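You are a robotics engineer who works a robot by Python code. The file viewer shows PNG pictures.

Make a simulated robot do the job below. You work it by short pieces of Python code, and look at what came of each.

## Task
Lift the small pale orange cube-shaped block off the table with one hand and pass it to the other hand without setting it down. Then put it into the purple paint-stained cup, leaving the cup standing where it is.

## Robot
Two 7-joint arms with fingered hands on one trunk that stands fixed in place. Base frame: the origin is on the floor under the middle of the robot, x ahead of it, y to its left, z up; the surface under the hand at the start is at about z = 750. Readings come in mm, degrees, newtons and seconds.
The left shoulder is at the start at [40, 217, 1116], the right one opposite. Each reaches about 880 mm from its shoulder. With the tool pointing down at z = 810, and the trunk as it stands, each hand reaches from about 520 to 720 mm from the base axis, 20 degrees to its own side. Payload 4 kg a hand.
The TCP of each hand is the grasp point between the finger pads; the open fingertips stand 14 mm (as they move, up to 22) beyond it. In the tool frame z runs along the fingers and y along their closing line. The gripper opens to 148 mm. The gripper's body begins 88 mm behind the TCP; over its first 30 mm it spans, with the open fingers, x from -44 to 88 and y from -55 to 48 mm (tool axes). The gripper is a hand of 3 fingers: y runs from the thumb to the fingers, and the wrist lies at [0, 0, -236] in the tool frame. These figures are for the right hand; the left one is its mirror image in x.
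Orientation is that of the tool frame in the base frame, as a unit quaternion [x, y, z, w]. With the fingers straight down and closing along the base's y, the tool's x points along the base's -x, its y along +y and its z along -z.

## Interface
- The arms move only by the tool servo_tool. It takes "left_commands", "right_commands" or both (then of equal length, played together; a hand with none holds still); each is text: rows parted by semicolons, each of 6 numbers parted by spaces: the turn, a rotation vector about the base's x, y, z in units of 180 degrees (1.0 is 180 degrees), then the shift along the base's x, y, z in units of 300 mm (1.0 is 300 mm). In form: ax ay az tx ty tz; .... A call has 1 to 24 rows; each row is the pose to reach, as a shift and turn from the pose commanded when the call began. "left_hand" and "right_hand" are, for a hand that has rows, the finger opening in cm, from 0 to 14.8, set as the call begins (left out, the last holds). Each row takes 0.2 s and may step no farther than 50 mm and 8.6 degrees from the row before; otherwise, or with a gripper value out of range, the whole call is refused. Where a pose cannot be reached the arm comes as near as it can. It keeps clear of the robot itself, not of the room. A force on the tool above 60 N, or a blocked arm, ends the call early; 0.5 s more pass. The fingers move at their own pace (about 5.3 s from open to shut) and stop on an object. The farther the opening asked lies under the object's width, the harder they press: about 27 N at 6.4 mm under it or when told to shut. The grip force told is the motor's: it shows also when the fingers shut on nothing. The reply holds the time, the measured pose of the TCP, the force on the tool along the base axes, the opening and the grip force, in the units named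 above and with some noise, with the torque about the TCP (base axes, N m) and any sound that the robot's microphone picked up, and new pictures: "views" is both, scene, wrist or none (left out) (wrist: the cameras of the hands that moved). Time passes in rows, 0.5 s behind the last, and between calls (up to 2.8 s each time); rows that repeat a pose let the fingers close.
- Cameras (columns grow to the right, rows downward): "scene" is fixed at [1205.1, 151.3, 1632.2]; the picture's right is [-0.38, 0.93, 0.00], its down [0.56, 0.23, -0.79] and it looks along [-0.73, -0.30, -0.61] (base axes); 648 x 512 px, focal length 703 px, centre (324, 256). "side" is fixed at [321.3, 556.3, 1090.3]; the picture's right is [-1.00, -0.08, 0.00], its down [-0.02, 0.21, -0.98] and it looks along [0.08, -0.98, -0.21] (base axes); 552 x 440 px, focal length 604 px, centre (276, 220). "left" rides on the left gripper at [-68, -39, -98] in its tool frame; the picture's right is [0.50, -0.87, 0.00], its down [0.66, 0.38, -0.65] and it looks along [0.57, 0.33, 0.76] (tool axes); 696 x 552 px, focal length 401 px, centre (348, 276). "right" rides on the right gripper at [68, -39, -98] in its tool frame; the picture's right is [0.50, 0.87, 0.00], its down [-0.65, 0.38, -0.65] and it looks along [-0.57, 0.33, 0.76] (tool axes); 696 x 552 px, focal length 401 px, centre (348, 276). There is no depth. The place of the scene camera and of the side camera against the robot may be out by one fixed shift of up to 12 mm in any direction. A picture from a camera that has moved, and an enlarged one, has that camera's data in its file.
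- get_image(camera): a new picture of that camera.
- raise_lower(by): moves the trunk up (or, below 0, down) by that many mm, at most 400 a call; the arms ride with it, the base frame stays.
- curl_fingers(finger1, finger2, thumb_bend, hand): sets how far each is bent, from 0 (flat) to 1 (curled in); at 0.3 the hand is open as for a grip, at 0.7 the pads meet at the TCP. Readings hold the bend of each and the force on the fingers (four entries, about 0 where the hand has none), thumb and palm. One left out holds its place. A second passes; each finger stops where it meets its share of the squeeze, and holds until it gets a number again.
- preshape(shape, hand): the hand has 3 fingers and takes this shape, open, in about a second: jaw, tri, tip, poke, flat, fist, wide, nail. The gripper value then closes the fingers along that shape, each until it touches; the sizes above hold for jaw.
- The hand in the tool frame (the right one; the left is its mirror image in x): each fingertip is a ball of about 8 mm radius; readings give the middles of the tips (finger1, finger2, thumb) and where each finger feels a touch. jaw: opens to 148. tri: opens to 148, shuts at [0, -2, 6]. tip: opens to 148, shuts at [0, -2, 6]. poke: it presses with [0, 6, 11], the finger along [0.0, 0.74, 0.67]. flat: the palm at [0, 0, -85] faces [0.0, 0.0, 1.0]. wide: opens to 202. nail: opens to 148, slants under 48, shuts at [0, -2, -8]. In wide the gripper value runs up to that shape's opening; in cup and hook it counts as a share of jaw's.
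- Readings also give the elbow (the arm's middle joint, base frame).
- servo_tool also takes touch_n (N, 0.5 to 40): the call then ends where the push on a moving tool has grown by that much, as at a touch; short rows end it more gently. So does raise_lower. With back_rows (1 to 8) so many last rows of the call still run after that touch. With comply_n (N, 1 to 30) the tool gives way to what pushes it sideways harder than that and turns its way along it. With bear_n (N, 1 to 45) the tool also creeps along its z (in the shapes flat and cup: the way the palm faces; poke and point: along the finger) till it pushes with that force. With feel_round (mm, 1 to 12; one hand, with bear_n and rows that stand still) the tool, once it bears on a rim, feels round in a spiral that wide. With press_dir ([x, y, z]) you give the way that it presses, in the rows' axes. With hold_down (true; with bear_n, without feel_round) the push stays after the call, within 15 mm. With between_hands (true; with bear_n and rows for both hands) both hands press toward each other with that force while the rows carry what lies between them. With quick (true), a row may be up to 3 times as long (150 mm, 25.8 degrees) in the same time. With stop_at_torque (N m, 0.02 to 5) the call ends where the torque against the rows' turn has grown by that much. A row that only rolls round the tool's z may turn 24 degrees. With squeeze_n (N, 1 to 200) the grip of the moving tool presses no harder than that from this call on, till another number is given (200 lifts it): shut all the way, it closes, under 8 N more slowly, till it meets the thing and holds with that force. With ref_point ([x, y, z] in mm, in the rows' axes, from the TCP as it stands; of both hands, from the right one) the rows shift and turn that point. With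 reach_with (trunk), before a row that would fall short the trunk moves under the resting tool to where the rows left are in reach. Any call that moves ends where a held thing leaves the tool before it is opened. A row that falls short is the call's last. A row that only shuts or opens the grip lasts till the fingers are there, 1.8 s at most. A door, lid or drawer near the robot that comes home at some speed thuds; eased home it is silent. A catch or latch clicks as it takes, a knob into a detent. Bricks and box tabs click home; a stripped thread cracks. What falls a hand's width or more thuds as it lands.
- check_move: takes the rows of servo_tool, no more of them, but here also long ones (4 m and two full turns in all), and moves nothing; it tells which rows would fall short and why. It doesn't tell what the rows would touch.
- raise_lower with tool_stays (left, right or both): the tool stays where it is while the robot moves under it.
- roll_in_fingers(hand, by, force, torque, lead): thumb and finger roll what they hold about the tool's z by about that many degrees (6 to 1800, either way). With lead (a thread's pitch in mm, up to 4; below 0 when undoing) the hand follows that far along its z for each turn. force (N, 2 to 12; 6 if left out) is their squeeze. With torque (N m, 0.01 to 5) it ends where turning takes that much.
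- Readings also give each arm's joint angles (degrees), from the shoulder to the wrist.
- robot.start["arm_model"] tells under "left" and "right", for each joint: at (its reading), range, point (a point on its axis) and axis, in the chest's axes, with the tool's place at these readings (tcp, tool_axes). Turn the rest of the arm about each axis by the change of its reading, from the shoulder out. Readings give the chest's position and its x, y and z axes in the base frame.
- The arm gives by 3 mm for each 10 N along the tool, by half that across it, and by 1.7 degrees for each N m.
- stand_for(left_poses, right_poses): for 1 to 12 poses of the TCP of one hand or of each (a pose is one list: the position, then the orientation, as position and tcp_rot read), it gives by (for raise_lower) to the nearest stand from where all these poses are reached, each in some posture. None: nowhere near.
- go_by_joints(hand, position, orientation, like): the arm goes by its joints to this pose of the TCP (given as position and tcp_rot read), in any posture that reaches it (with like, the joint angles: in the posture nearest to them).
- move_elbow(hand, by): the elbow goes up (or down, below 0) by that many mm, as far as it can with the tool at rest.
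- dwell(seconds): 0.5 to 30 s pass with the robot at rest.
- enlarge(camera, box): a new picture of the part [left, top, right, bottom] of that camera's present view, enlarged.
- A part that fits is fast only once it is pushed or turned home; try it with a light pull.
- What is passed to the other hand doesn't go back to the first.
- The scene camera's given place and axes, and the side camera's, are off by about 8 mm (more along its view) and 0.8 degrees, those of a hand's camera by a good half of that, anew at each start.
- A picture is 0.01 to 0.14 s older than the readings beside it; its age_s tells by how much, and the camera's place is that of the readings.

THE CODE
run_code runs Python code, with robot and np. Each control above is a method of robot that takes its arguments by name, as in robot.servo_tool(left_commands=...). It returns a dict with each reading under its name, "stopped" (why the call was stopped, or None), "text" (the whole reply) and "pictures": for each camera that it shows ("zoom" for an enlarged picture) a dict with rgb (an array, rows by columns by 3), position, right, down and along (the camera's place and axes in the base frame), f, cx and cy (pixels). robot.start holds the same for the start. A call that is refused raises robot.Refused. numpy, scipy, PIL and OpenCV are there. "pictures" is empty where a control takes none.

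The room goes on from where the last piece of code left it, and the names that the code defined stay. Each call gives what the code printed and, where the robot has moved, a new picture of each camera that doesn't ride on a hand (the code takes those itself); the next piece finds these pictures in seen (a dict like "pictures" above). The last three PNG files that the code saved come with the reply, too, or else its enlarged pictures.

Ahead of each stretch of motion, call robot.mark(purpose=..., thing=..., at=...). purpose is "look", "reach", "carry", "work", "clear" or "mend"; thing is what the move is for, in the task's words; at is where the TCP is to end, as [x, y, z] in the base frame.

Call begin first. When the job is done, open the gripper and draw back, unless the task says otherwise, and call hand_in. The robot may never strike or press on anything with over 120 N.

Request:
begin()

```text
The code runs in /workdir/runs/start0.
time_s: 0.0
left_position: [450.3, -48.3, 1042.7]
left_tcp_rot: [0.0, 1.0, 0.001, -0.001]
left_wrist_force: [0.3, -0.3, -0.3]
left_ft_torque: [0.01, 0.0, 0.0]
left_finger_gap: 147.9
left_finger_force: 0.0
left_shape: jaw
left_bend: [0.3, 0.3, 0.3]
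left_finger forces: [0.1, 0.1, 0.0, 0.0, 0.1, 0.0]
left_fingertips: [[-70.5, 41.1, 5.8], [71.1, 40.8, 5.6], [-0.2, -81.8, 5.8]]
left_joint angles: [110.4, 5.9, -87.6, 87.3, -109.2, 116.9, -46.4]
left_elbow: [382.9, 223.3, 1244.8]
right_position: [326.0, -409.2, 1094.5]
right_tcp_rot: [0.001, 1.0, 0.0, 0.0]
right_wrist_force: [0.3, 0.0, 0.0]
right_ft_torque: [-0.03, -0.01, 0.02]
right_finger_gap: 148.1
right_finger_force: 0.0
right_shape: jaw
right_bend: [0.3, 0.3, 0.3]
right_finger forces: [0.0, 0.0, 0.0, 0.0, 0.0, 0.0]
right_fingertips: [[71.1, 41.1, 5.7], [-70.4, 41.1, 6.1], [-0.4, -81.7, 5.7]]
right_joint angles: [0.5, 121.8, 16.4, 115.1, -89.7, 109.2, 84.6]
right_elbow: [65.8, -522.5, 1316.0]
trunk travel left (down, up): [-286.0, 220.0]
chest position: [5.6, -2.4, 1115.5]
chest axes: [[1.0, 0.0002, -0.0036], [-0.0002, 1.0, 0.002], [0.0036, -0.002, 1.0]]
at 0 s; pictures: scene, side
```

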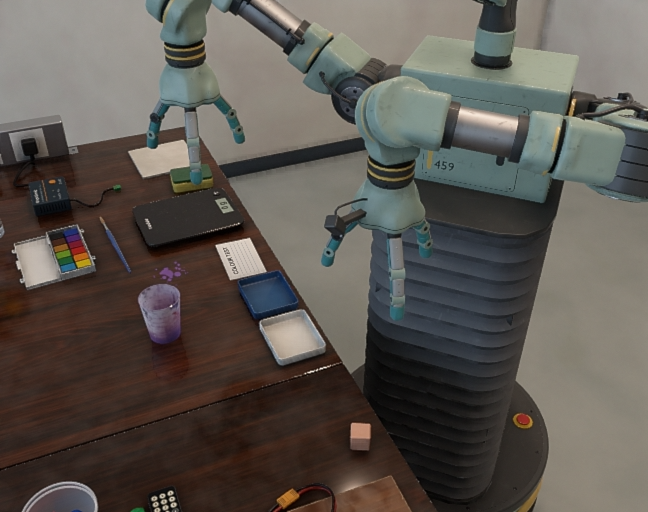

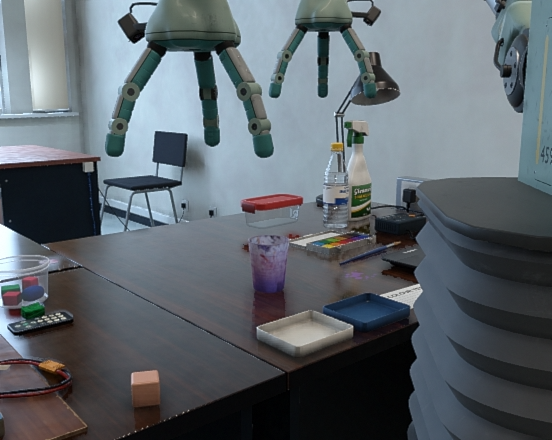

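```python
from PIL import Image
import json
print({k:v for k,v in robot.start.items() if k not in('pictures','text')})
for k,p in robot.start['pictures'].items():
    print(k,{a:b for a,b in p.items() if a!='rgb'})
def save(p,name): Image.fromarray(p['rgb']).save(name)
r=robot.get_image(camera='left'); print(r['text']); L0=r['pictures']['left']; save(L0,'l0.png')
r=robot.get_image(camera='right'); R0=r['pictures']['right']; save(R0,'r0.png')
print({a:b for a,b in L0.items() if a!='rgb'})
print({a:b for a,b in R0.items() if a!='rgb'})
```

```text
{'stopped': None, 'time_s': 0.0, 'left_position': [450.3, -48.3, 1042.7], 'left_tcp_rot': [0.0, 1.0, 0.001, -0.001], 'left_wrist_force': [0.3, -0.3, -0.3], 'left_ft_torque': [0.01, 0.0, 0.0], 'left_finger_gap': 147.9, 'left_finger_force': 0.0, 'left_shape': 'jaw', 'left_bend': [0.3, 0.3, 0.3], 'left_finger forces': [0.1, 0.1, 0.0, 0.0, 0.1, 0.0], 'left_fingertips': [[-70.5, 41.1, 5.8], [71.1, 40.8, 5.6], [-0.2, -81.8, 5.8]], 'left_joint angles': [110.4, 5.9, -87.6, 87.3, -109.2, 116.9, -46.4], 'left_elbow': [382.9, 223.3, 1244.8], 'right_position': [326.0, -409.2, 1094.5], 'right_tcp_rot': [0.001, 1.0, 0.0, 0.0], 'right_wrist_force': [0.3, 0.0, 0.0], 'right_ft_torque': [-0.03, -0.01, 0.02], 'right_finger_gap': 148.1, 'right_finger_force': 0.0, 'right_shape': 'jaw', 'right_bend': [0.3, 0.3, 0.3], 'right_finger forces': [0.0, 0.0, 0.0, 0.0, 0.0, 0.0], 'right_fingertips': [[71.1, 41.1, 5.7], [-70.4, 41.1, 6.1], [-0.4, -81.7, 5.7]], 'right_joint angles': [0.5, 121.8, 16.4, 115.1, -89.7, 109.2, 84.6], 'right_elbow': [65.8, -522.5, 1316.0], 'trunk travel left (down, up)': [-286.0, 220.0], 'chest position': [5.6, -2.4, 1115.5], 'chest axes': [[1.0, 0.0002, -0.0036], [-0.0002, 1.0, 0.002], [0.0036, -0.002, 1.0]], 'arm_model': {'left': {'at':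 [110.36, 5.85, -87.63, 87.28, -109.22, 116.91, -46.38], 'range': [[-66.0, 170.0], [-23.0, 147.0], [-147.0, 147.0], [2.0, 144.0], [-164.0, 164.0], [-164.0, 164.0], [-172.0, 172.0]], 'point': [[36.0, 148.6, 0.7], [36.0, 218.7, 0.5], [138.0, 230.0, 38.8], [378.6, 226.3, 130.4], [417.5, 143.0, 149.0], [441.1, -43.6, 166.6], [441.5, -43.7, 111.6]], 'axis': [[0.0, -1.0, 0.002], [-0.3513, 0.0018, 0.9363], [-0.9314, -0.1026, -0.3493], [0.355, -0.0429, -0.9339], [-0.1249, 0.9878, -0.0929], [0.5939, 0.6286, 0.5021], [-0.0064, 0.0029, 1.0]], 'slides': [False, False, False, False, False, False, False], 'tcp': [442.6, -44.2, -69.1], 'tool_axes': [[-1.0, -0.0004, -0.0064], [-0.0004, 1.0, -0.0029], [0.0064, -0.0029, -1.0]]}, 'right': {'at': [0.47, 121.81, 16.37, 115.1, -89.69, 109.23, 84.64], 'range': [[-66.0, 170.0], [-23.0, 147.0], [-147.0, 147.0], [2.0, 144.0], [-164.0, 164.0], [-164.0, 164.0], [-172.0, 172.0]], 'point': [[36.0, -144.2, 1.2], [36.0, -214.4, 1.4], [35.3, -307.4, 59.3], [62.4, -519.9, 202.0], [151.7, -497.1, 219.8], [315.8, -403.6, 220.3], [316.3, -403.7, 165.3]], 'axis': [[0.0, -1.0, 0.002], [-0.9999, 0.0, -0.0118], [-0.0062, -0.8487, 0.5288], [-0.2914, 0.5074, 0.811], [0.8689, 0.495, 0.0026], [0.0868, 0.8607, -0.5016], [0.008, -0.0024, -1.0]], 'slides': [False, False, False, False, False, False, False], 'tcp': [317.7, -404.2, -15.3], 'tool_axes': [[-1.0, 0.0022, -0.008], [0.0022, 1.0, -0.0024], [0.008, -0.0024, -1.0]]}}}
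scene {'position': array([1205.1,  151.3, 1632.2]), 'right': array([-0.3791,  0.9254,  0.    ]), 'down': array([ 0.5638,  0.231 , -0.7929]), 'along': array([-0.7338, -0.3006, -0.6093]), 'f': 703.4, 'cx': 324.0, 'cy': 256.0, 'age_s': 0.127}
right {'position': array([ 257.8, -448.4, 1191.7]), 'right': array([-4.995e-01,  8.663e-01,  4.000e-04]), 'down': array([0.6551, 0.3774, 0.6545]), 'along': array([ 0.5668,  0.3272, -0.7561]), 'f': 401.4, 'cx': 348.0, 'cy': 276.0, 'age_s': 0.023}
left {'position': array([ 517.6,  -87. , 1140. ]), 'right': array([-0.4991, -0.8665, -0.0012]), 'down': array([-0.6551,  0.3764,  0.6551]), 'along': array([-0.5672,  0.3277, -0.7556]), 'f': 401.4, 'cx': 348.0, 'cy': 276.0, 'age_s': 0.033}
side {'position': array([ 321.3,  556.3, 1090.3]), 'right': array([-0.9968, -0.0804,  0.    ]), 'down': array([-0.0166,  0.2055, -0.9785]), 'along': array([ 0.0787, -0.9753, -0.2062]), 'f': 604.4, 'cx': 276.0, 'cy': 220.0, 'age_s': 0.128}
taken
{'position': array([ 517.6,  -87. , 1140. ]), 'right': array([-0.4991, -0.8665, -0.0012]), 'down': array([-0.6551,  0.3764,  0.6551]), 'along': array([-0.5672,  0.3277, -0.7556]), 'f': 401.4, 'cx': 348.0, 'cy': 276.0, 'age_s': 0.033}
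{'position': array([ 257.8, -448.4, 1191.7]), 'right': array([-4.995e-01,  8.663e-01,  4.000e-04]), 'down': array([0.6551, 0.3774, 0.6545]), 'along': array([ 0.5668,  0.3272, -0.7561]), 'f': 401.4, 'cx': 348.0, 'cy': 276.0, 'age_s': 0.023}
at 0 s; pictures: l0.png, r0.png
```

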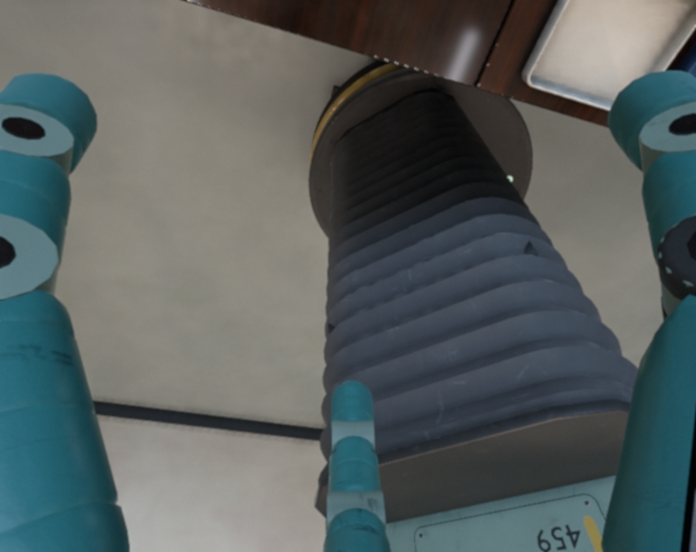

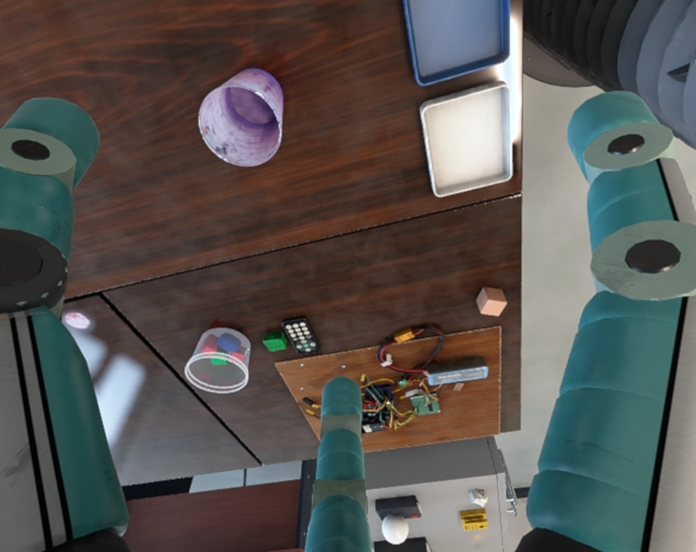

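```python
def zoom(cam,box,name):
    r=robot.enlarge(camera=cam,box=box); p=r['pictures']['zoom']; save(p,name); 
    print(name,p['rgb'].shape,{a:b for a,b in p.items() if a!='rgb'}); return p
Zs=zoom('scene',[330,410,390,465],'zs.png')
Zd=zoom('side',[115,360,175,415],'zd.png')
Zr=zoom('right',[462,275,522,330],'zr.png')
```

```text
zs.png (512, 648, 3) {'position': array([1205.1,  151.3, 1632.2]), 'right': array([-0.3791,  0.9254,  0.    ]), 'down': array([ 0.5638,  0.231 , -0.7929]), 'along': array([-0.7338, -0.3006, -0.6093]), 'f': 6547.6, 'cx': -11.1, 'cy': -1433.6, 'age_s': 0.127}
zd.png (440, 552, 3) {'position': array([ 321.3,  556.3, 1090.3]), 'right': array([-0.9968, -0.0804,  0.    ]), 'down': array([-0.0166,  0.2055, -0.9785]), 'along': array([ 0.0787, -0.9753, -0.2062]), 'f': 4835.6, 'cx': 1324.0, 'cy': -1120.0, 'age_s': 0.128}
zr.png (552, 696, 3) {'position': array([ 257.8, -448.4, 1191.7]), 'right': array([-4.995e-01,  8.663e-01,  4.000e-04]), 'down': array([0.6551, 0.3774, 0.6545]), 'along': array([ 0.5668,  0.3272, -0.7561]), 'f': 4028.8, 'cx': -1097.2, 'cy': 10.0, 'age_s': 0.023}
at 0 s; pictures: zs.png, zd.png, zr.png
```

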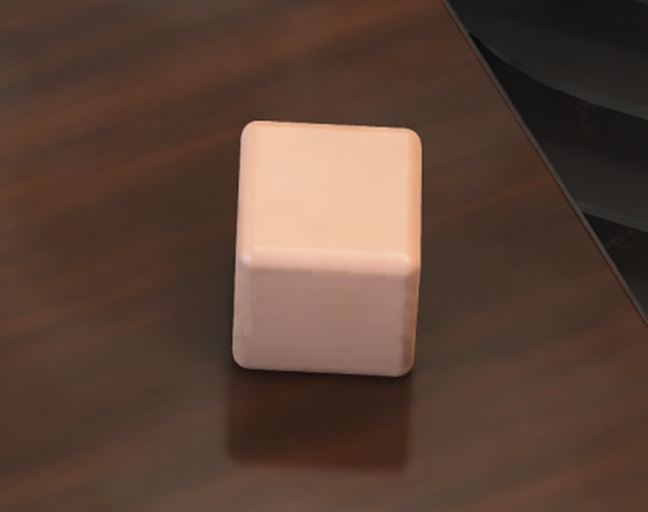

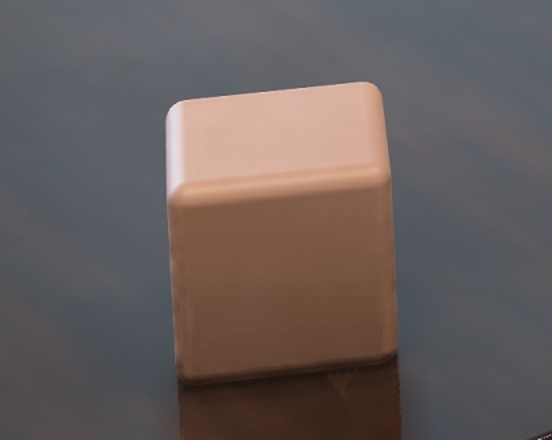

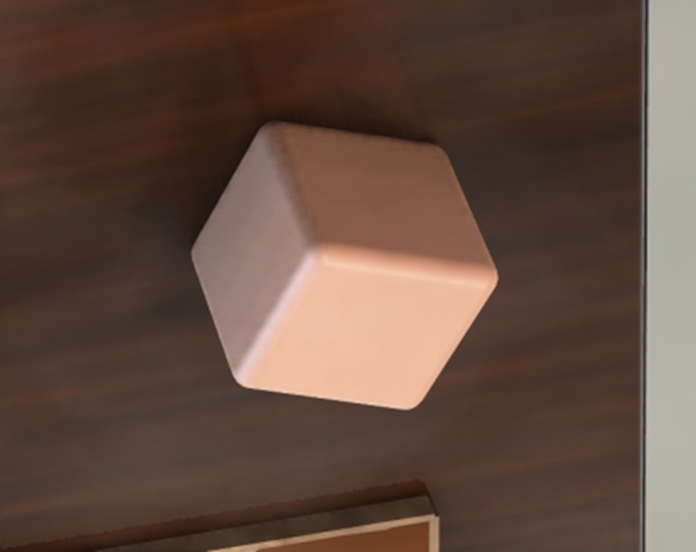

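```python
def ray(p,u,v):
    d=p['along']+p['right']*(u-p['cx'])/p['f']+p['down']*(v-p['cy'])/p['f']
    return np.array(p['position'],float),d/np.linalg.norm(d)
def onz(p,u,v,z):
    o,d=ray(p,u,v); return o+d*(z-o[2])/d[2]
def proj(p,X):
    d=np.array(X,float)-p['position']; z=d@p['along']
    return np.array([p['cx']+p['f']*(d@p['right'])/z,p['cy']+p['f']*(d@p['down'])/z])
def tri(obs):
    A=np.zeros((3,3));b=np.zeros(3)
    for p,u,v in obs:
        o,d=ray(p,u,v);M=np.eye(3)-np.outer(d,d);A+=M;b+=M@o
    X=np.linalg.solve(A,b)
    return X,[np.linalg.norm(np.cross(X-ray(p,u,v)[0],ray(p,u,v)[1])).round(1) for p,u,v in obs]
np.set_printoptions(precision=3,suppress=True)
print(tri([(Zs,330,190),(Zd,277,138),(Zr,365,328)]))
print(tri([(Zs,330,190),(Zd,277,138)]))
print(tri([(Zs,330,190),(Zr,365,328)]))
print(tri([(Zd,277,138),(Zr,365,328)]))
for z in (775,780):
    print(z)
    for p,pts in((Zs,[(243,120),(424,127),(421,262),(236,255)]),(Zd,[(166,100),(380,79),(393,175),(170,198)]),(Zr,[(315,247),(502,275),(415,413),(236,385)])):
        P=np.array([onz(p,u,v,z) for u,v in pts]);E=np.roll(P,-1,0)-P
        print(P.mean(0),np.linalg.norm(E,axis=1),np.degrees(np.arctan2(E[:,1],E[:,0])))
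Cs=zoom('scene',[120,275,200,355],'zs.png')
Cd=zoom('side',[228,225,308,305],'zd.png')
Cr=zoom('right',[180,58,300,178],'zr.png')
```

```text
(array([526.024, -56.906, 768.699]), [np.float64(17.4), np.float64(10.5), np.float64(12.0)])
(array([530.429, -66.765, 762.875]), [np.float64(11.7), np.float64(11.7)])
(array([530.723, -51.129, 761.223]), [np.float64(13.0), np.float64(13.0)])
(array([515.892, -53.93 , 778.665]), [np.float64(1.4), np.float64(1.4)])
775
[552.298 -56.058 775.   ] [29.676 27.245 29.723 27.306] [ 109.496   18.249  -70.389 -161.848]
[519.891 -62.939 775.   ] [30.271 30.713 30.24  30.761] [-162.536  108.748   17.552  -71.197]
[516.855 -50.49  775.   ] [28.995 29.505 28.767 29.082] [ 108.686   19.221  -72.163 -160.315]
780
[556.106 -54.848 780.   ] [29.503 27.086 29.55  27.146] [ 109.496   18.249  -70.389 -161.848]
[516.741 -53.12  780.   ] [29.791 30.226 29.761 30.273] [-162.536  108.748   17.552  -71.197]
[513.747 -55.265 780.   ] [28.647 29.151 28.422 28.733] [ 108.686   19.221  -72.163 -160.315]
zs.png (512, 648, 3) {'position': array([1205.1,  151.3, 1632.2]), 'right': array([-0.379,  0.925,  0.   ]), 'down': array([ 0.564,  0.231, -0.793]), 'along': array([-0.734, -0.301, -0.609]), 'f': 4501.5, 'cx': 1373.6, 'cy': -121.6, 'age_s': 0.127}
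zd.png (440, 552, 3) {'position': array([ 321.3,  556.3, 1090.3]), 'right': array([-0.997, -0.08 ,  0.   ]), 'down': array([-0.017,  0.205, -0.979]), 'along': array([ 0.079, -0.975, -0.206]), 'f': 3324.4, 'cx': 320.0, 'cy': -27.5, 'age_s': 0.128}
zr.png (552, 696, 3) {'position': array([ 257.8, -448.4, 1191.7]), 'right': array([-0.499,  0.866,  0.   ]), 'down': array([0.655, 0.377, 0.654]), 'along': array([ 0.567,  0.327, -0.756]), 'f': 1846.5, 'cx': 844.8, 'cy': 1002.8, 'age_s': 0.023}
at 0 s; pictures: zs.png, zd.png, zr.png
```

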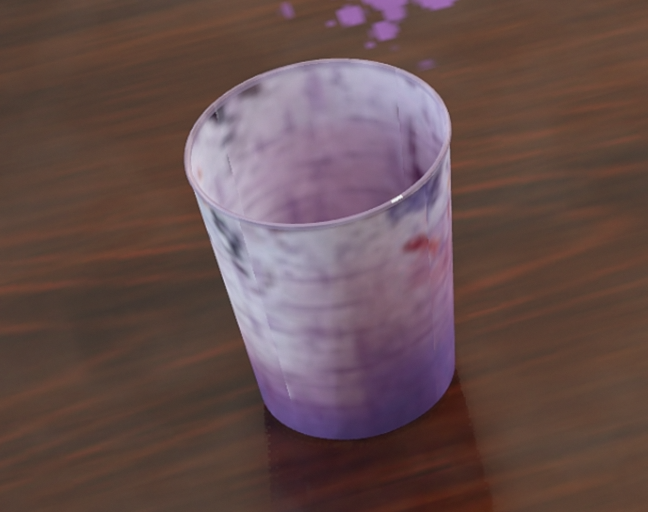

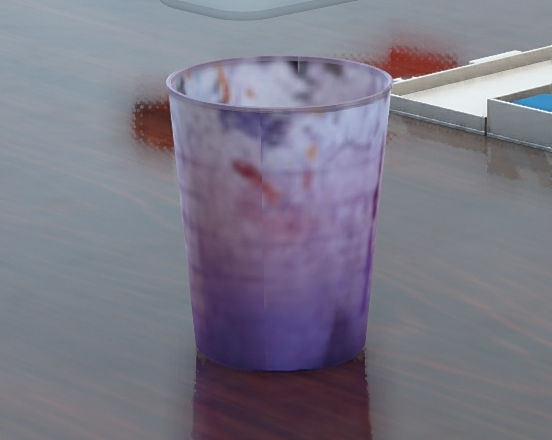

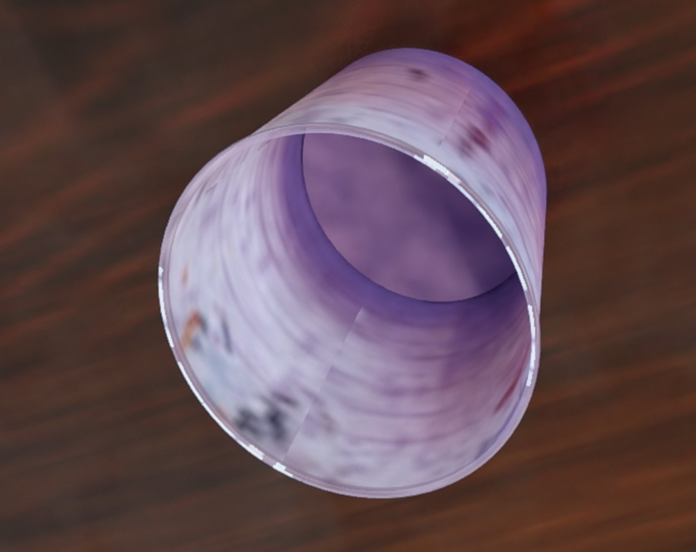

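```python
print(tri([(Cs,318,143),(Cd,279,83),(Cr,350,310)]))
print(tri([(Cd,279,83),(Cr,350,310)]))
from scipy.spatial.transform import Rotation as Rot
S=robot.start
def tips(r,h):
    R=Rot.from_quat(r[h+'_tcp_rot']);return np.array(r[h+'_position'])+R.apply(r[h+'_fingertips'])
for h in('left','right'):
    for t in tips(S,h): print(h,t,proj(S['pictures']['scene'],t),proj(S['pictures']['side'],t))
Ts1=zoom('scene',[310,220,450,330],'zs.png')
Ts2=zoom('scene',[135,100,255,195],'zs2.png')
Td=zoom('side',[90,10,390,200],'zd.png')
```

```text
(array([ 428.555, -473.318,  823.91 ]), [np.float64(17.2), np.float64(16.1), np.float64(8.5)])
(array([ 417.368, -464.777,  838.633]), [np.float64(0.7), np.float64(0.7)])
left [ 520.788   -7.188 1036.841] [410.915 294.259] [114.966 149.943]
left [ 379.189   -7.489 1037.324] [439.008 234.784] [262.77  150.528]
left [ 450.488 -130.088 1036.736] [342.04  243.137] [211.6   140.552]
right [ 254.982 -367.958 1088.8  ] [252.535 122.514] [370.663  93.684]
right [ 396.482 -368.241 1088.4  ] [210.613 161.812] [275.595  93.942]
right [ 326.237 -490.901 1088.8  ] [166.891 127.847] [322.88   93.557]
zs.png (512, 648, 3) {'position': array([1205.1,  151.3, 1632.2]), 'right': array([-0.379,  0.925,  0.   ]), 'down': array([ 0.564,  0.231, -0.793]), 'along': array([-0.734, -0.301, -0.609]), 'f': 3255.5, 'cx': 64.8, 'cy': 168.1, 'age_s': 0.127}
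zs2.png (512, 648, 3) {'position': array([1205.1,  151.3, 1632.2]), 'right': array([-0.379,  0.925,  0.   ]), 'down': array([ 0.564,  0.231, -0.793]), 'along': array([-0.734, -0.301, -0.609]), 'f': 3790.7, 'cx': 1019.2, 'cy': 840.8, 'age_s': 0.127}
zd.png (440, 552, 3) {'position': array([ 321.3,  556.3, 1090.3]), 'right': array([-0.997, -0.08 ,  0.   ]), 'down': array([-0.017,  0.205, -0.979]), 'along': array([ 0.079, -0.975, -0.206]), 'f': 1112.2, 'cx': 342.2, 'cy': 404.8, 'age_s': 0.128}
at 0 s; pictures: zs.png, zs2.png, zd.png
```

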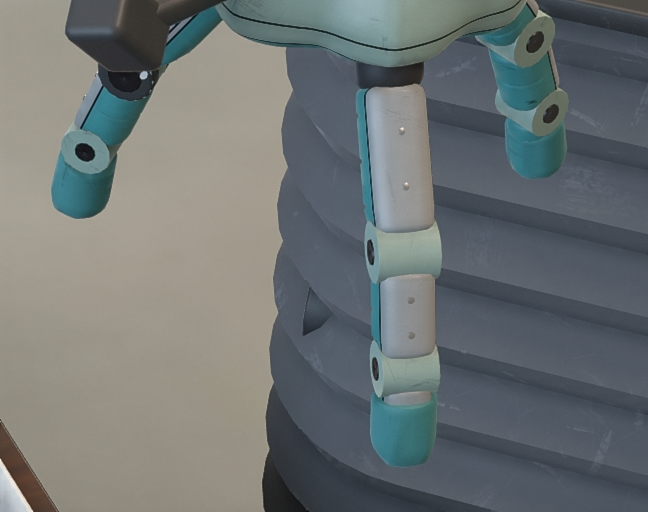

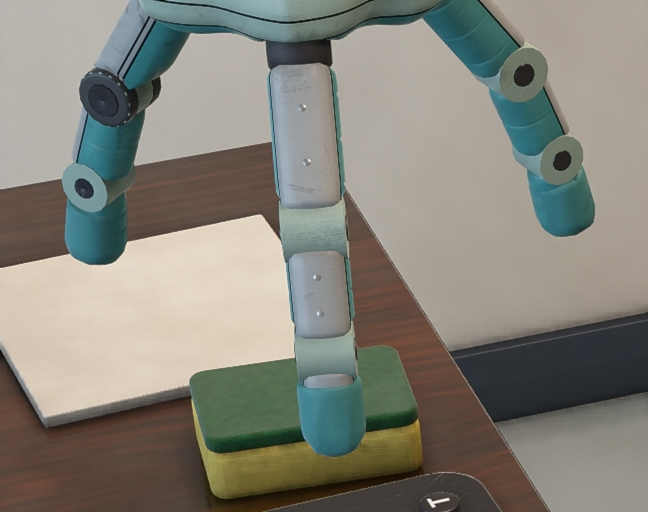

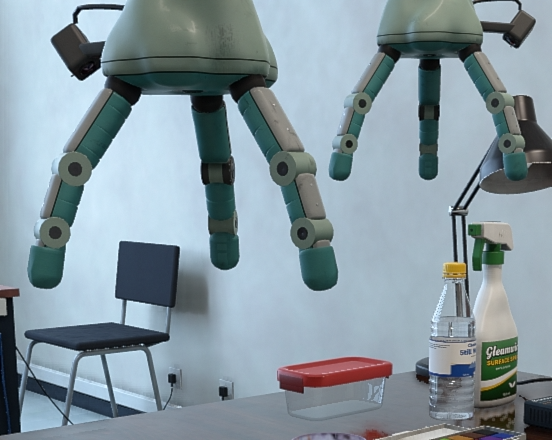

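```python
from scipy.optimize import least_squares
def corr(p,c):
    R=Rot.from_rotvec(np.radians(c[3:6]));q=dict(p)
    q['position']=np.array(p['position'])+c[:3]
    for k in('right','down','along'):q[k]=R.apply(p[k])
    return q
TL=tips(S,'left');TR=tips(S,'right')
known=[(0,Ts1,TL[0],403,438),(0,Ts1,TL[1],536,154),(0,Ts1,TL[2],79,193),(0,Ts2,TR[0],564,212),(0,Ts2,TR[1],332,429),(0,Ts2,TR[2],96,239),
(1,Td,TL[0],45,274),(1,Td,TL[1],320,276),(1,Td,TL[2],225,257),(1,Td,TR[0],516,171),(1,Td,TR[1],339,171),(1,Td,TR[2],428,171)]
unk=[[(0,Zs,330,190),(1,Zd,277,138),(2,Zr,365,328)],[(0,Cs,318,143),(1,Cd,279,83),(2,Cr,350,310)]]
def res(x):
    C=x[:18].reshape(3,6);X=x[18:].reshape(-1,3);r=[]
    for i,p,P,u,v in known:
        q=corr(p,C[i]);r+=list((proj(q,P)-[u,v])/p['f']*np.linalg.norm(P-q['position'])/1.0)
    for P,ob in zip(X,unk):
        for i,p,u,v in ob:
            q=corr(p,C[i]);r+=list((proj(q,P)-[u,v])/p['f']*np.linalg.norm(P-q['position'])/0.7)
    r+=list((C/np.array([[10]*3+[.6]*3,[10]*3+[.6]*3,[3]*3+[.35]*3])).ravel())
    return np.array(r)
x0=np.r_[np.zeros(18),517,-55,780,417,-465,838]
s=least_squares(res,x0);print(s.x[:18].reshape(3,6));print(s.x[18:].reshape(-1,3));print(s.fun)
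CC=s.x[:18].reshape(3,6);B=s.x[18:21];CUP=s.x[21:24]
for i,p,pts in((0,Zs,[(243,120),(424,127),(421,262),(236,255)]),(1,Zd,[(166,100),(380,79),(393,175),(170,198)]),(2,Zr,[(315,247),(502,275),(415,413),(236,385)])):
    P=np.array([onz(corr(p,CC[i]),u,v,B[2]) for u,v in pts]);E=np.roll(P,-1,0)-P
    print(P.mean(0),np.linalg.norm(E,axis=1),np.degrees(np.arctan2(E[:,1],E[:,0])))
for i,p,pts in((0,Cs,[(184,160),(452,128),(335,58),(295,227)]),(1,Cd,[(165,83),(393,81),(280,56),(280,111)]),(2,Cr,[(158,285),(540,340),(320,123),(385,498)])):
    P=np.array([onz(corr(p,CC[i]),u,v,CUP[2]) for u,v in pts]);print(np.linalg.norm(P-CUP,axis=1))
q=corr(Cd,CC[1])
for z in(745,750,755): print([onz(q,u,v,z) for u,v in [(195,350),(366,350),(280,371)]])
```

```text
[[-16.575   5.133   6.108  -0.044   0.813  -0.441]
 [  2.15   -1.376  -1.183  -0.005  -0.017  -0.157]
 [ -2.313   1.092   1.453   0.507  -0.002  -0.255]]
[[ 515.214  -48.915  781.715]
 [ 416.037 -461.367  838.706]]
[-0.388 -0.389 -0.228  0.136  1.417  0.423 -0.537 -0.247 -0.312 -0.473
  0.339  0.416  0.363  0.077 -0.629 -0.491 -0.876  0.033  0.065 -0.058
  1.531  0.395 -0.28  -0.089 -0.198  0.022  0.328  0.282  0.001  0.408
  0.082 -0.018 -0.501 -0.201  0.148 -0.407 -1.657  0.513  0.611 -0.074
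  1.355 -0.735  0.215 -0.138 -0.118 -0.008 -0.028 -0.261 -0.771  0.364
  0.484  1.449 -0.005 -0.73 ]
[515.043 -48.642 781.715] [29.998 27.841 30.033 27.899] [ 109.244   17.786  -70.648 -162.282]
[515.57  -49.566 781.715] [29.523 29.965 29.493 30.012] [-162.724  108.59    17.366  -71.354]
[515.246 -48.548 781.715] [29.045 29.469 28.828 29.032] [ 108.016   19.09   -72.864 -160.457]
[36.027 36.26  37.168 34.833]
[35.674 36.414 36.194 36.572]
[35.924 36.128 33.338 38.841]
[array([ 444.728, -474.902,  745.   ]), array([ 389.089, -479.188,  745.   ]), array([ 415.175, -455.927,  745.   ])]
[array([ 442.966, -459.938,  750.   ]), array([ 388.135, -464.163,  750.   ]), array([ 413.842, -441.239,  750.   ])]
[array([ 441.203, -444.975,  755.   ]), array([ 387.181, -449.137,  755.   ]), array([ 412.509, -426.551,  755.   ])]
at 0 s; pictures: none, as the robot has not moved
```

```python
DOWN=Rot.from_quat([0,1,0,0])
Rz=lambda a:Rot.from_euler('z',a,degrees=True)
Rx=lambda a:Rot.from_euler('x',a,degrees=True)
Ry=lambda a:Rot.from_euler('y',a,degrees=True)
cmd={h:(np.array(S[h+'_position']),Rot.from_quat(S[h+'_tcp_rot'])) for h in('left','right')}
def rows(h,poses):
    p0,R0=cmd[h]
    return '; '.join(' '.join('%.5f'%v for v in np.r_[(R*R0.inv()).as_rotvec()/np.pi,(np.array(p)-p0)/300]) for p,R in poses)
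RG=Rz(18)*DOWN
for H,yaw in (([500,-200,960],0),([500,-200,960],18),([480,-230,1000],10),([480,-150,980],0)):
    H=np.array(H,float)
    RL=Rz(yaw)*Rx(-90)*DOWN;RR=Rz(yaw)*Rx(90)*DOWN
    a=RL.apply([0,0,1])
    Lp=[([515,-52,850],RG),([515,-52,785],RG),([515,-52,850],RG),(H-18*a,RL),(H-18*a,RL),(H-100*a,RL),(H-100*a,RL)]
    Rp=[cmd['right']]*3+[(H+80*a,RR),(H+18*a,RR),([416,-461,920],Rz(yaw)*DOWN),([416,-461,850],Rz(yaw)*DOWN)]
    print(H,yaw,robot.check_move(left_commands=rows('left',Lp),right_commands=rows('right',Rp))['text'])
def fk(h,q,r=S):
    m=S['arm_model'][h];Rr=Rot.identity();t=np.zeros(3);pts=[]
    for i in range(7):
        P=np.array(m['point'][i]);pts.append(Rr.apply(P)+t)
        Ri=Rot.from_rotvec(np.array(m['axis'][i])*np.radians(q[i]-m['at'][i]))
        t=t+Rr.apply(P-Ri.apply(P));Rr=Rr*Ri
    C=np.array(r['chest axes']).T;c=np.array(r['chest position'])
    return C@(Rr.apply(m['tcp'])+t)+c,Rot.from_matrix(C@Rr.as_matrix()@np.array(m['tool_axes']).T),np.array(pts)@C.T+c
def ik(h,p,R,q0):
    rg=np.array(S['arm_model'][h]['range'])
    f=lambda q:np.r_[fk(h,q)[0]-p,(fk(h,q)[1]*R.inv()).as_rotvec()*300,(q-q0)*0.03]
    s=least_squares(f,q0,bounds=(rg[:,0],rg[:,1]));return s.x,np.linalg.norm(s.fun[:6])
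def lerp(A,Bq,s): return (np.array(A[0])*(1-s)+np.array(Bq[0])*s, Rot.from_rotvec((Bq[1]*A[1].inv()).as_rotvec()*s)*A[1])
H=np.array([490,-200,970.]);yaw=0
RL=Rz(yaw)*Rx(-90)*DOWN;RR=Rz(yaw)*Rx(90)*DOWN;a=RL.apply([0,0,1])
for h,path in(('left',[cmd['left'],([515,-52,785],RG),([515,-52,850],RG),(H-18*a,RL),(H-120*a,RL)]),('right',[cmd['right'],(H+80*a,RR),(H+18*a,RR),([416,-461,920],DOWN),([416,-461,850],DOWN)])):
    q=np.array(S[h+'_joint angles'])
    for A,Bq in zip(path,path[1:]):
        for s_ in np.linspace(0,1,8)[1:]: q,e=ik(h,*lerp(A,Bq,s_),q)
        print(h,Bq[0],q.round(),round(e,1),fk(h,q)[2][3].round())
```

```text
[ 500. -200.  960.] 0 right hand would fall short: row 4, 5 (row 4: joint 1 at its end (1 is at the shoulder); short by 17.0 mm and 6.0 degrees; another posture of the arm reaches the last pose; with reach_with the robot looks for a place from which the rows are in reach)
left fingertips at the last pose, as now bent (base frame): [[570.0, -105.0, 919.0], [428.0, -105.0, 919.0], [499.0, -105.0, 1042.0]]
right fingertips at the last pose, as now bent (base frame): [[343.0, -418.0, 846.0], [485.0, -418.0, 846.0], [414.0, -541.0, 846.0]]
[ 500. -200.  960.] 18 right hand would fall short: row 4, 5, 6 (row 4: joint 1 at its end (1 is at the shoulder); short by 54.0 mm and 18.0 degrees; another posture of the arm reaches the last pose; with reach_with the robot looks for a place from which the rows are in reach)
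left fingertips at the last pose, as now bent (base frame): [[537.0, -87.0, 919.0], [402.0, -132.0, 919.0], [470.0, -109.0, 1042.0]]
right fingertips at the last pose, as now bent (base frame): [[334.0, -442.0, 846.0], [469.0, -398.0, 846.0], [440.0, -537.0, 846.0]]
[ 480. -230. 1000.] 10 right hand would fall short: row 4, 5 (row 4: joint 1 at its end (1 is at the shoulder); short by 17.0 mm and 7.0 degrees; another posture of the arm reaches the last pose; with reach_with the robot looks for a place from which the rows are in reach)
left fingertips at the last pose, as now bent (base frame): [[532.0, -124.0, 959.0], [392.0, -149.0, 959.0], [462.0, -136.0, 1082.0]]
right fingertips at the last pose, as now bent (base frame): [[337.0, -431.0, 846.0], [477.0, -406.0, 846.0], [429.0, -540.0, 846.0]]
[ 480. -150.  980.] 0 every row is in reach
left fingertips at the last pose, as now bent (base frame): [[550.0, -55.0, 939.0], [408.0, -55.0, 939.0], [479.0, -55.0, 1062.0]]
right fingertips at the last pose, as now bent (base frame): [[343.0, -418.0, 846.0], [485.0, -418.0, 846.0], [414.0, -541.0, 846.0]]
left [515, -52, 785] [  83.    2.  -97.   74. -125.   98.  -29.] 0.0 [ 404.  200. 1065.]
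left [515, -52, 850] [  89.    3.  -95.   76. -122.  103.  -31.] 0.0 [ 408.  205. 1108.]
left [ 490. -182.  970.] [ 45.   8. -46.  91. -92.  52. -66.] 0.0 [314. 248. 873.]
left [490. -80. 970.] [ 42.  20. -40.  97. -85.  59. -72.] 0.0 [291. 325. 871.]
right [ 490. -280.  970.] [-66. 139.   0.  78.  10. 118.  -6.] 17.3 [ 307. -455. 1202.]
right [ 490. -218.  970.] [-66. 146.   0.  85.  19. 112.  -8.] 9.6 [ 330. -422. 1212.]
right [416, -461, 920] [-32. 147. -15. 104. -42.  45.  71.] 0.0 [ 226. -422. 1357.]
right [416, -461, 850] [-42. 145. -13. 104. -41.  34.  76.] 0.0 [ 261. -431. 1316.]
at 0 s; pictures: scene, side
```

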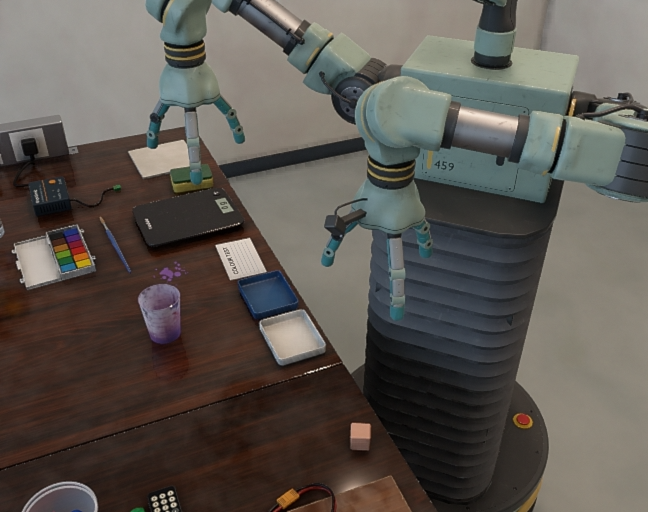

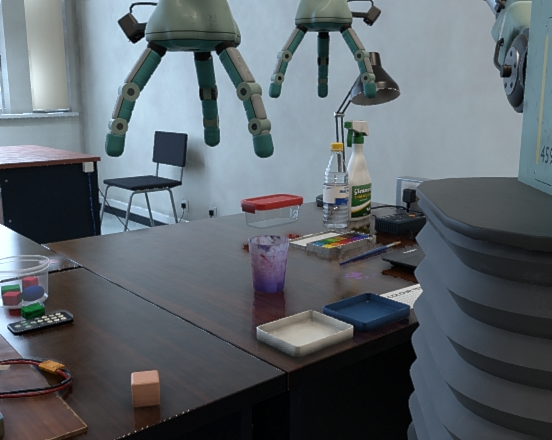

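```python
for H,yaw,t in (([440,-150,1000],0,90),([440,-150,1000],-10,90),([450,-150,1000],0,75),([420,-170,1020],0,90),([440,-150,980],-10,80)):
    H=np.array(H,float)
    RL=Rz(yaw)*Rx(t-180)*DOWN;RR=Rz(yaw)*Rx(t)*DOWN
    a=RL.apply([0,0,1])
    Lp=[([515,-52,850],RG),([515,-52,785],RG),([515,-52,850],RG),(H-18*a,RL),(H-18*a,RL),(H-100*a,RL),(H-100*a,RL)]
    Rp=[cmd['right']]*3+[(H+80*a,RR),(H+18*a,RR),([416,-461,920],DOWN),([416,-461,850],DOWN)]
    print(H,yaw,t,robot.check_move(left_commands=rows('left',Lp),right_commands=rows('right',Rp))['text'].split('\n')[0])
    for h,path in(('left',[cmd['left']]+Lp[1:6]),('right',Rp[2:])):
        q=np.array(S[h+'_joint angles'])
        for A,Bq in zip(path,path[1:]):
            for s_ in np.linspace(0,1,6)[1:]: q,e=ik(h,*lerp(A,Bq,s_),q)
            print('  ',h,np.round(Bq[0]),q.round(),round(e,1),fk(h,q)[2][3].round())
```

```text
[ 440. -150. 1000.] 0 90 every row is in reach
   left [515 -52 785] [  82.    2.  -97.   74. -125.   98.  -29.] 0.0 [ 404.  200. 1065.]
   left [515 -52 850] [  89.    3.  -95.   76. -122.  103.  -31.] 0.0 [ 408.  205. 1108.]
   left [ 440. -132. 1000.] [ 43.  18. -46. 109. -96.  49. -52.] 0.0 [299. 308. 872.]
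   left [ 440. -132. 1000.] [ 43.  18. -46. 109. -96.  49. -52.] 0.0 [299. 308. 872.]
   left [ 440.  -50. 1000.] [ 39.  28. -39. 112. -86.  54. -60.] 0.0 [271. 369. 875.]
   right [ 440. -230. 1000.] [-66. 119.  30.  95.   2.  85.  24.] 0.0 [ 227. -528. 1171.]
   right [ 440. -168. 1000.] [-66. 125.  29. 102.  13.  74.  21.] 0.0 [ 256. -507. 1183.]
   right [ 416 -461  920] [-32. 147. -15. 104. -42.  45.  71.] 0.0 [ 226. -422. 1357.]
   right [ 416 -461  850] [-42. 145. -13. 104. -41.  34.  76.] 0.0 [ 261. -431. 1316.]
[ 440. -150. 1000.] -10 90 every row is in reach
   left [515 -52 785] [  82.    2.  -97.   74. -125.   98.  -29.] 0.0 [ 404.  200. 1065.]
   left [515 -52 850] [  89.    3.  -95.   76. -122.  103.  -31.] 0.0 [ 408.  205. 1108.]
   left [ 443. -132. 1000.] [ 46.  15. -44.  98. -86.  63. -70.] 0.0 [314. 288. 883.]
   left [ 443. -132. 1000.] [ 46.  15. -44.  98. -86.  63. -70.] 0.0 [314. 288. 883.]
   left [ 457.  -52. 1000.] [ 45.  23. -38.  98. -79.  71. -77.] 0.0 [300. 343. 889.]
   right [ 426. -229. 1000.] [-66. 108.  36. 107.   5.  65.  33.] 0.0 [ 168. -559. 1146.]
   right [ 437. -168. 1000.] [-66. 117.  33. 112.  22.  57.  23.] 0.0 [ 217. -535. 1167.]
   right [ 416 -461  920] [-32. 147. -15. 104. -42.  45.  71.] 0.0 [ 226. -422. 1357.]
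   right [ 416 -461  850] [-42. 145. -13. 104. -41.  34.  76.] 0.0 [ 261. -431. 1316.]
[ 450. -150. 1000.] 0 75 every row is in reach
   left [515 -52 785] [  82.    2.  -97.   74. -125.   98.  -29.] 0.0 [ 404.  200. 1065.]
   left [515 -52 850] [  89.    3.  -95.   76. -122.  103.  -31.] 0.0 [ 408.  205. 1108.]
   left [ 450. -133.  995.] [ 32.  10. -36. 100. -83.  52. -77.] 0.0 [255. 260. 822.]
   left [ 450. -133.  995.] [ 32.  10. -36. 100. -83.  52. -77.] 0.0 [255. 260. 822.]
   left [450. -53. 974.] [ 28.  18. -30. 102. -76.  60. -85.] 0.0 [228. 314. 817.]
   right [ 450. -227. 1021.] [-63. 114.  46.  97. -18.  72.  55.] 0.0 [ 201. -542. 1174.]
   right [ 450. -167. 1005.] [-66. 119.  46. 104.  -9.  59.  55.] 0.0 [ 230. -525. 1177.]
   right [ 416 -461  920] [-30. 136.  -4. 104. -65.  56.  84.] 0.0 [ 196. -474. 1327.]
   right [ 416 -461  850] [-40. 134.  -2. 104. -68.  46.  92.] 0.0 [ 227. -481. 1290.]
[ 420. -170. 1020.] 0 90 every row is in reach
   left [515 -52 785] [  82.    2.  -97.   74. -125.   98.  -29.] 0.0 [ 404.  200. 1065.]
   left [515 -52 850] [  89.    3.  -95.   76. -122.  103.  -31.] 0.0 [ 408.  205. 1108.]
   left [ 420. -152. 1020.] [  45.   16.  -48.  113. -104.   46.  -41.] 0.0 [309. 298. 880.]
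   left [ 420. -152. 1020.] [  45.   16.  -48.  113. -104.   46.  -41.] 0.0 [309. 298. 880.]
   left [ 420.  -70. 1020.] [ 42.  27. -41. 117. -92.  50. -50.] 0.0 [281. 364. 881.]
   right [ 420. -250. 1020.] [-66. 110.  39.  97.  -7.  83.  35.] 0.0 [ 184. -552. 1154.]
   right [ 420. -188. 1020.] [-66. 116.  38. 106.   4.  71.  33.] 0.0 [ 211. -538. 1166.]
   right [ 416 -461  920] [-32. 145. -13. 104. -45.  46.  74.] 0.0 [ 222. -430. 1354.]
   right [ 416 -461  850] [-42. 144. -12. 104. -45.  35.  79.] 0.0 [ 257. -438. 1314.]
[ 440. -150.  980.] -10 80 every row is in reach
   left [515 -52 785] [  82.    2.  -97.   74. -125.   98.  -29.] 0.0 [ 404.  200. 1065.]
   left [515 -52 850] [  89.    3.  -95.   76. -122.  103.  -31.] 0.0 [ 408.  205. 1108.]
   left [ 443. -133.  977.] [ 38.  11. -39.  92. -79.  65. -85.] 0.0 [282. 266. 844.]
   left [ 443. -133.  977.] [ 38.  11. -39.  92. -79.  65. -85.] 0.0 [282. 266. 844.]
   left [457. -53. 963.] [ 36.  19. -35.  91. -74.  74. -93.] 0.0 [269. 318. 847.]
   right [ 426. -228.  994.] [-63. 105.  41. 109.  -8.  56.  52.] 0.0 [ 154. -564. 1148.]
   right [ 437. -167.  983.] [-66. 114.  40. 114.   9.  45.  43.] 0.0 [ 203. -542. 1163.]
   right [ 416 -461  920] [-32. 147. -15. 104. -42.  45.  71.] 0.0 [ 226. -422. 1357.]
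   right [ 416 -461  850] [-42. 145. -13. 104. -41.  34.  76.] 0.0 [ 261. -431. 1316.]
at 0 s; pictures: scene, side
```

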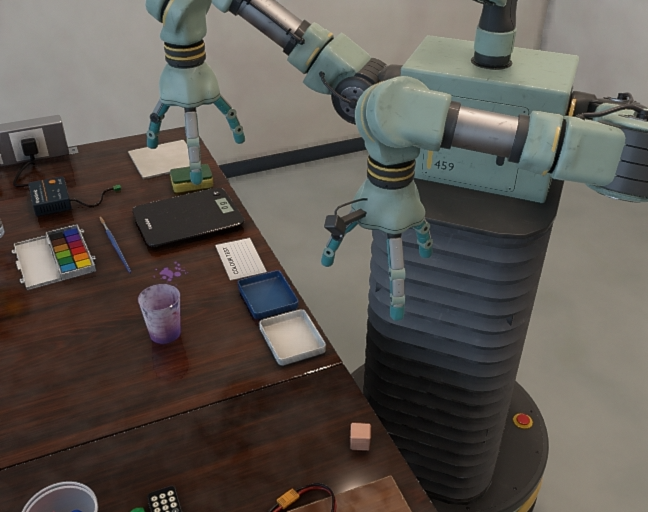

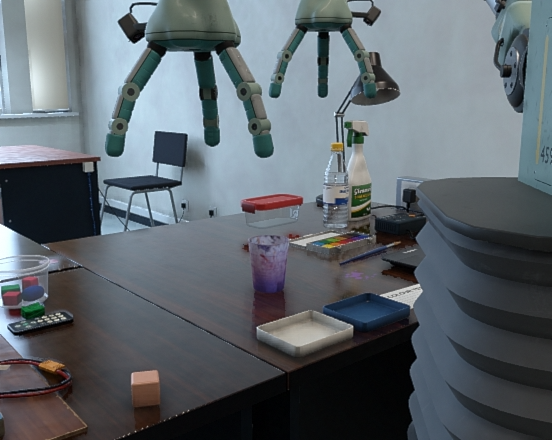

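```python
def ease(n):
    t=np.arange(1,n+1)/n; return t*t*(3-2*t)
def line(h,goal,n): return [lerp(cmd[h],goal,s) for s in ease(n)]
def go(left=None,right=None,**kw):
    global last
    a={}
    if left is not None:a['left_commands']=rows('left',left)
    if right is not None:a['right_commands']=rows('right',right)
    r=robot.servo_tool(**a,**kw);last=r
    for h,P in(('left',left),('right',right)):
        if P is not None:
            cmd[h]=(np.array(P[-1][0],float),P[-1][1]) if not r['stopped'] else (np.array(r[h+'_position']),Rot.from_quat(r[h+'_tcp_rot']))
    print(r['text']);return r
G=B-RG.apply([0,4,0]);G[2]=785
robot.mark(purpose='reach',thing='small pale orange cube-shaped block',at=G.tolist())
r=go(left=line('left',([G[0],G[1],828],RG),11),left_hand=7.4,views='wrist')
L1=r['pictures']['left'];save(L1,'l1.png');r1=r
```

```text
time_s: 3.4
left_position: [514.8, -51.7, 829.0]
left_tcp_rot: [-0.155, 0.988, -0.002, 0.0]
left_wrist_force: [0.2, -0.2, 0.3]
left_ft_torque: [-0.01, -0.03, -0.02]
left_finger_gap: 73.1
left_finger_force: 0.0
left_shape: jaw
left_bend: [0.5, 0.5, 0.5]
left_finger forces: [0.0, 0.0, 0.1, 0.0, 0.0, 0.0]
left_fingertips: [[-39.0, 21.6, 5.8], [38.8, 22.0, 6.0], [0.0, -45.6, 6.8]]
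left_joint angles: [87.4, 3.6, -95.3, 77.5, -122.7, 100.8, -29.2]
left_elbow: [405.5, 209.0, 1095.8]
right_position: [325.7, -409.6, 1094.7]
right_tcp_rot: [0.001, 1.0, 0.0, 0.0]
right_wrist_force: [-0.3, 0.8, 0.2]
right_ft_torque: [-0.01, 0.01, -0.02]
right_finger_gap: 148.1
right_finger_force: 0.0
right_shape: jaw
right_bend: [0.3, 0.3, 0.3]
right_finger forces: [0.0, 0.0, 0.1, 0.0, 0.0, 0.0]
right_fingertips: [[71.1, 41.1, 5.7], [-70.4, 41.1, 6.1], [-0.4, -81.7, 5.7]]
right_joint angles: [0.6, 121.8, 16.3, 115.1, -89.7, 109.3, 84.5]
right_elbow: [67.7, -525.0, 1316.8]
left joints allow a turn about the tool's z of: [140.0, -220.0]
trunk travel left (down, up): [-286.0, 220.0]
chest position: [5.9, -2.4, 1115.6]
chest axes: [[1.0, 0.0, -0.0038], [0.0, 1.0, 0.002], [0.0038, -0.002, 1.0]]
at 3 s; pictures: scene, side, l1.png
```

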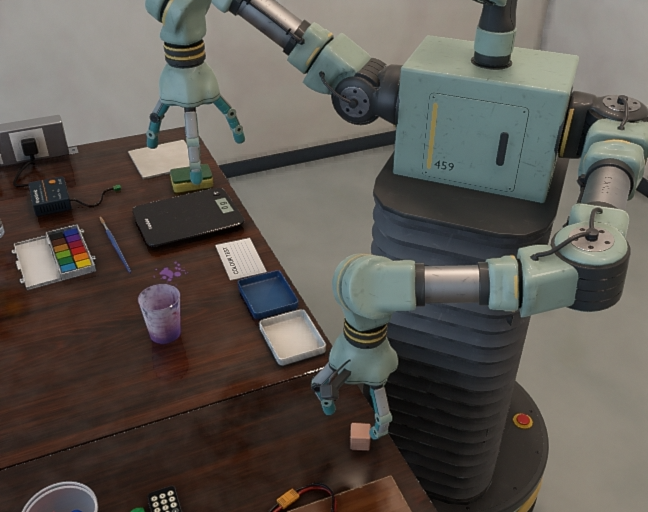

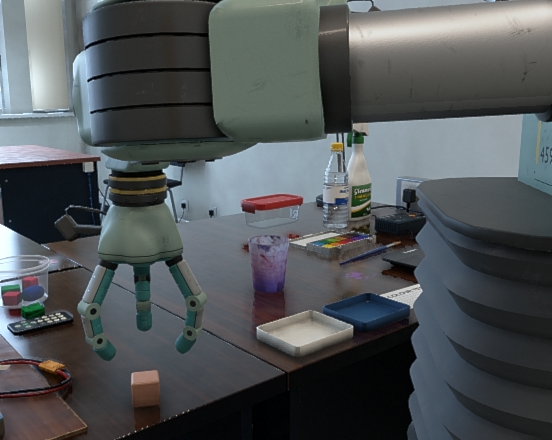

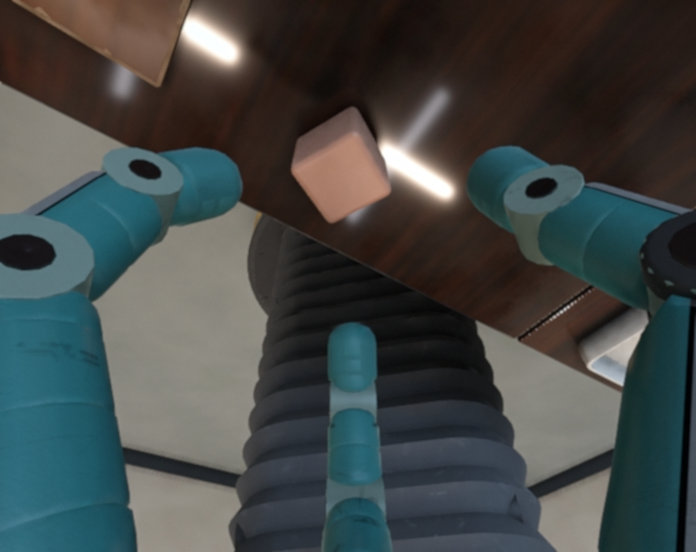

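```python
from PIL import ImageDraw
import itertools
def cube_edges(c,R,s=30):
    V=np.array(list(itertools.product([-1,1],repeat=3)))
    return [(c+R.apply(a*s/2),c+R.apply(b*s/2)) for a,b in itertools.combinations(V,2) if np.abs(a-b).sum()==2]
def overlay(p,name,pts=(),edges=(),rad=8):
    im=Image.fromarray(p['rgb']).copy();d=ImageDraw.Draw(im)
    for P in pts:
        if (P-p['position'])@p['along']<=0: continue
        u,v=proj(p,P);k=rad*p['f']/((P-p['position'])@p['along'])
        d.ellipse([u-k,v-k,u+k,v+k],outline=(255,255,0));d.ellipse([u-1,v-1,u+1,v+1],fill=(255,0,0))
    for a,b in edges: d.line([*proj(p,a),*proj(p,b)],fill=(0,255,0))
    im.save(name)
def zm(cam,box): return robot.enlarge(camera=cam,box=box)['pictures']['zoom']
E=cube_edges(B-[0,0,15],Rz(18))
A1=zm('left',[180,90,530,400]);A2=zm('side',[70,295,220,415]);A3=zm('scene',[305,375,410,458])
overlay(A1,'a1.png',tips(r,'left'),E);overlay(corr(A2,CC[1]),'a2.png',tips(r,'left'),E);overlay(corr(A3,CC[0]),'a3.png',tips(r,'left'),E)
```

```text
at 3 s; pictures: a1.png, a2.png, a3.png
```

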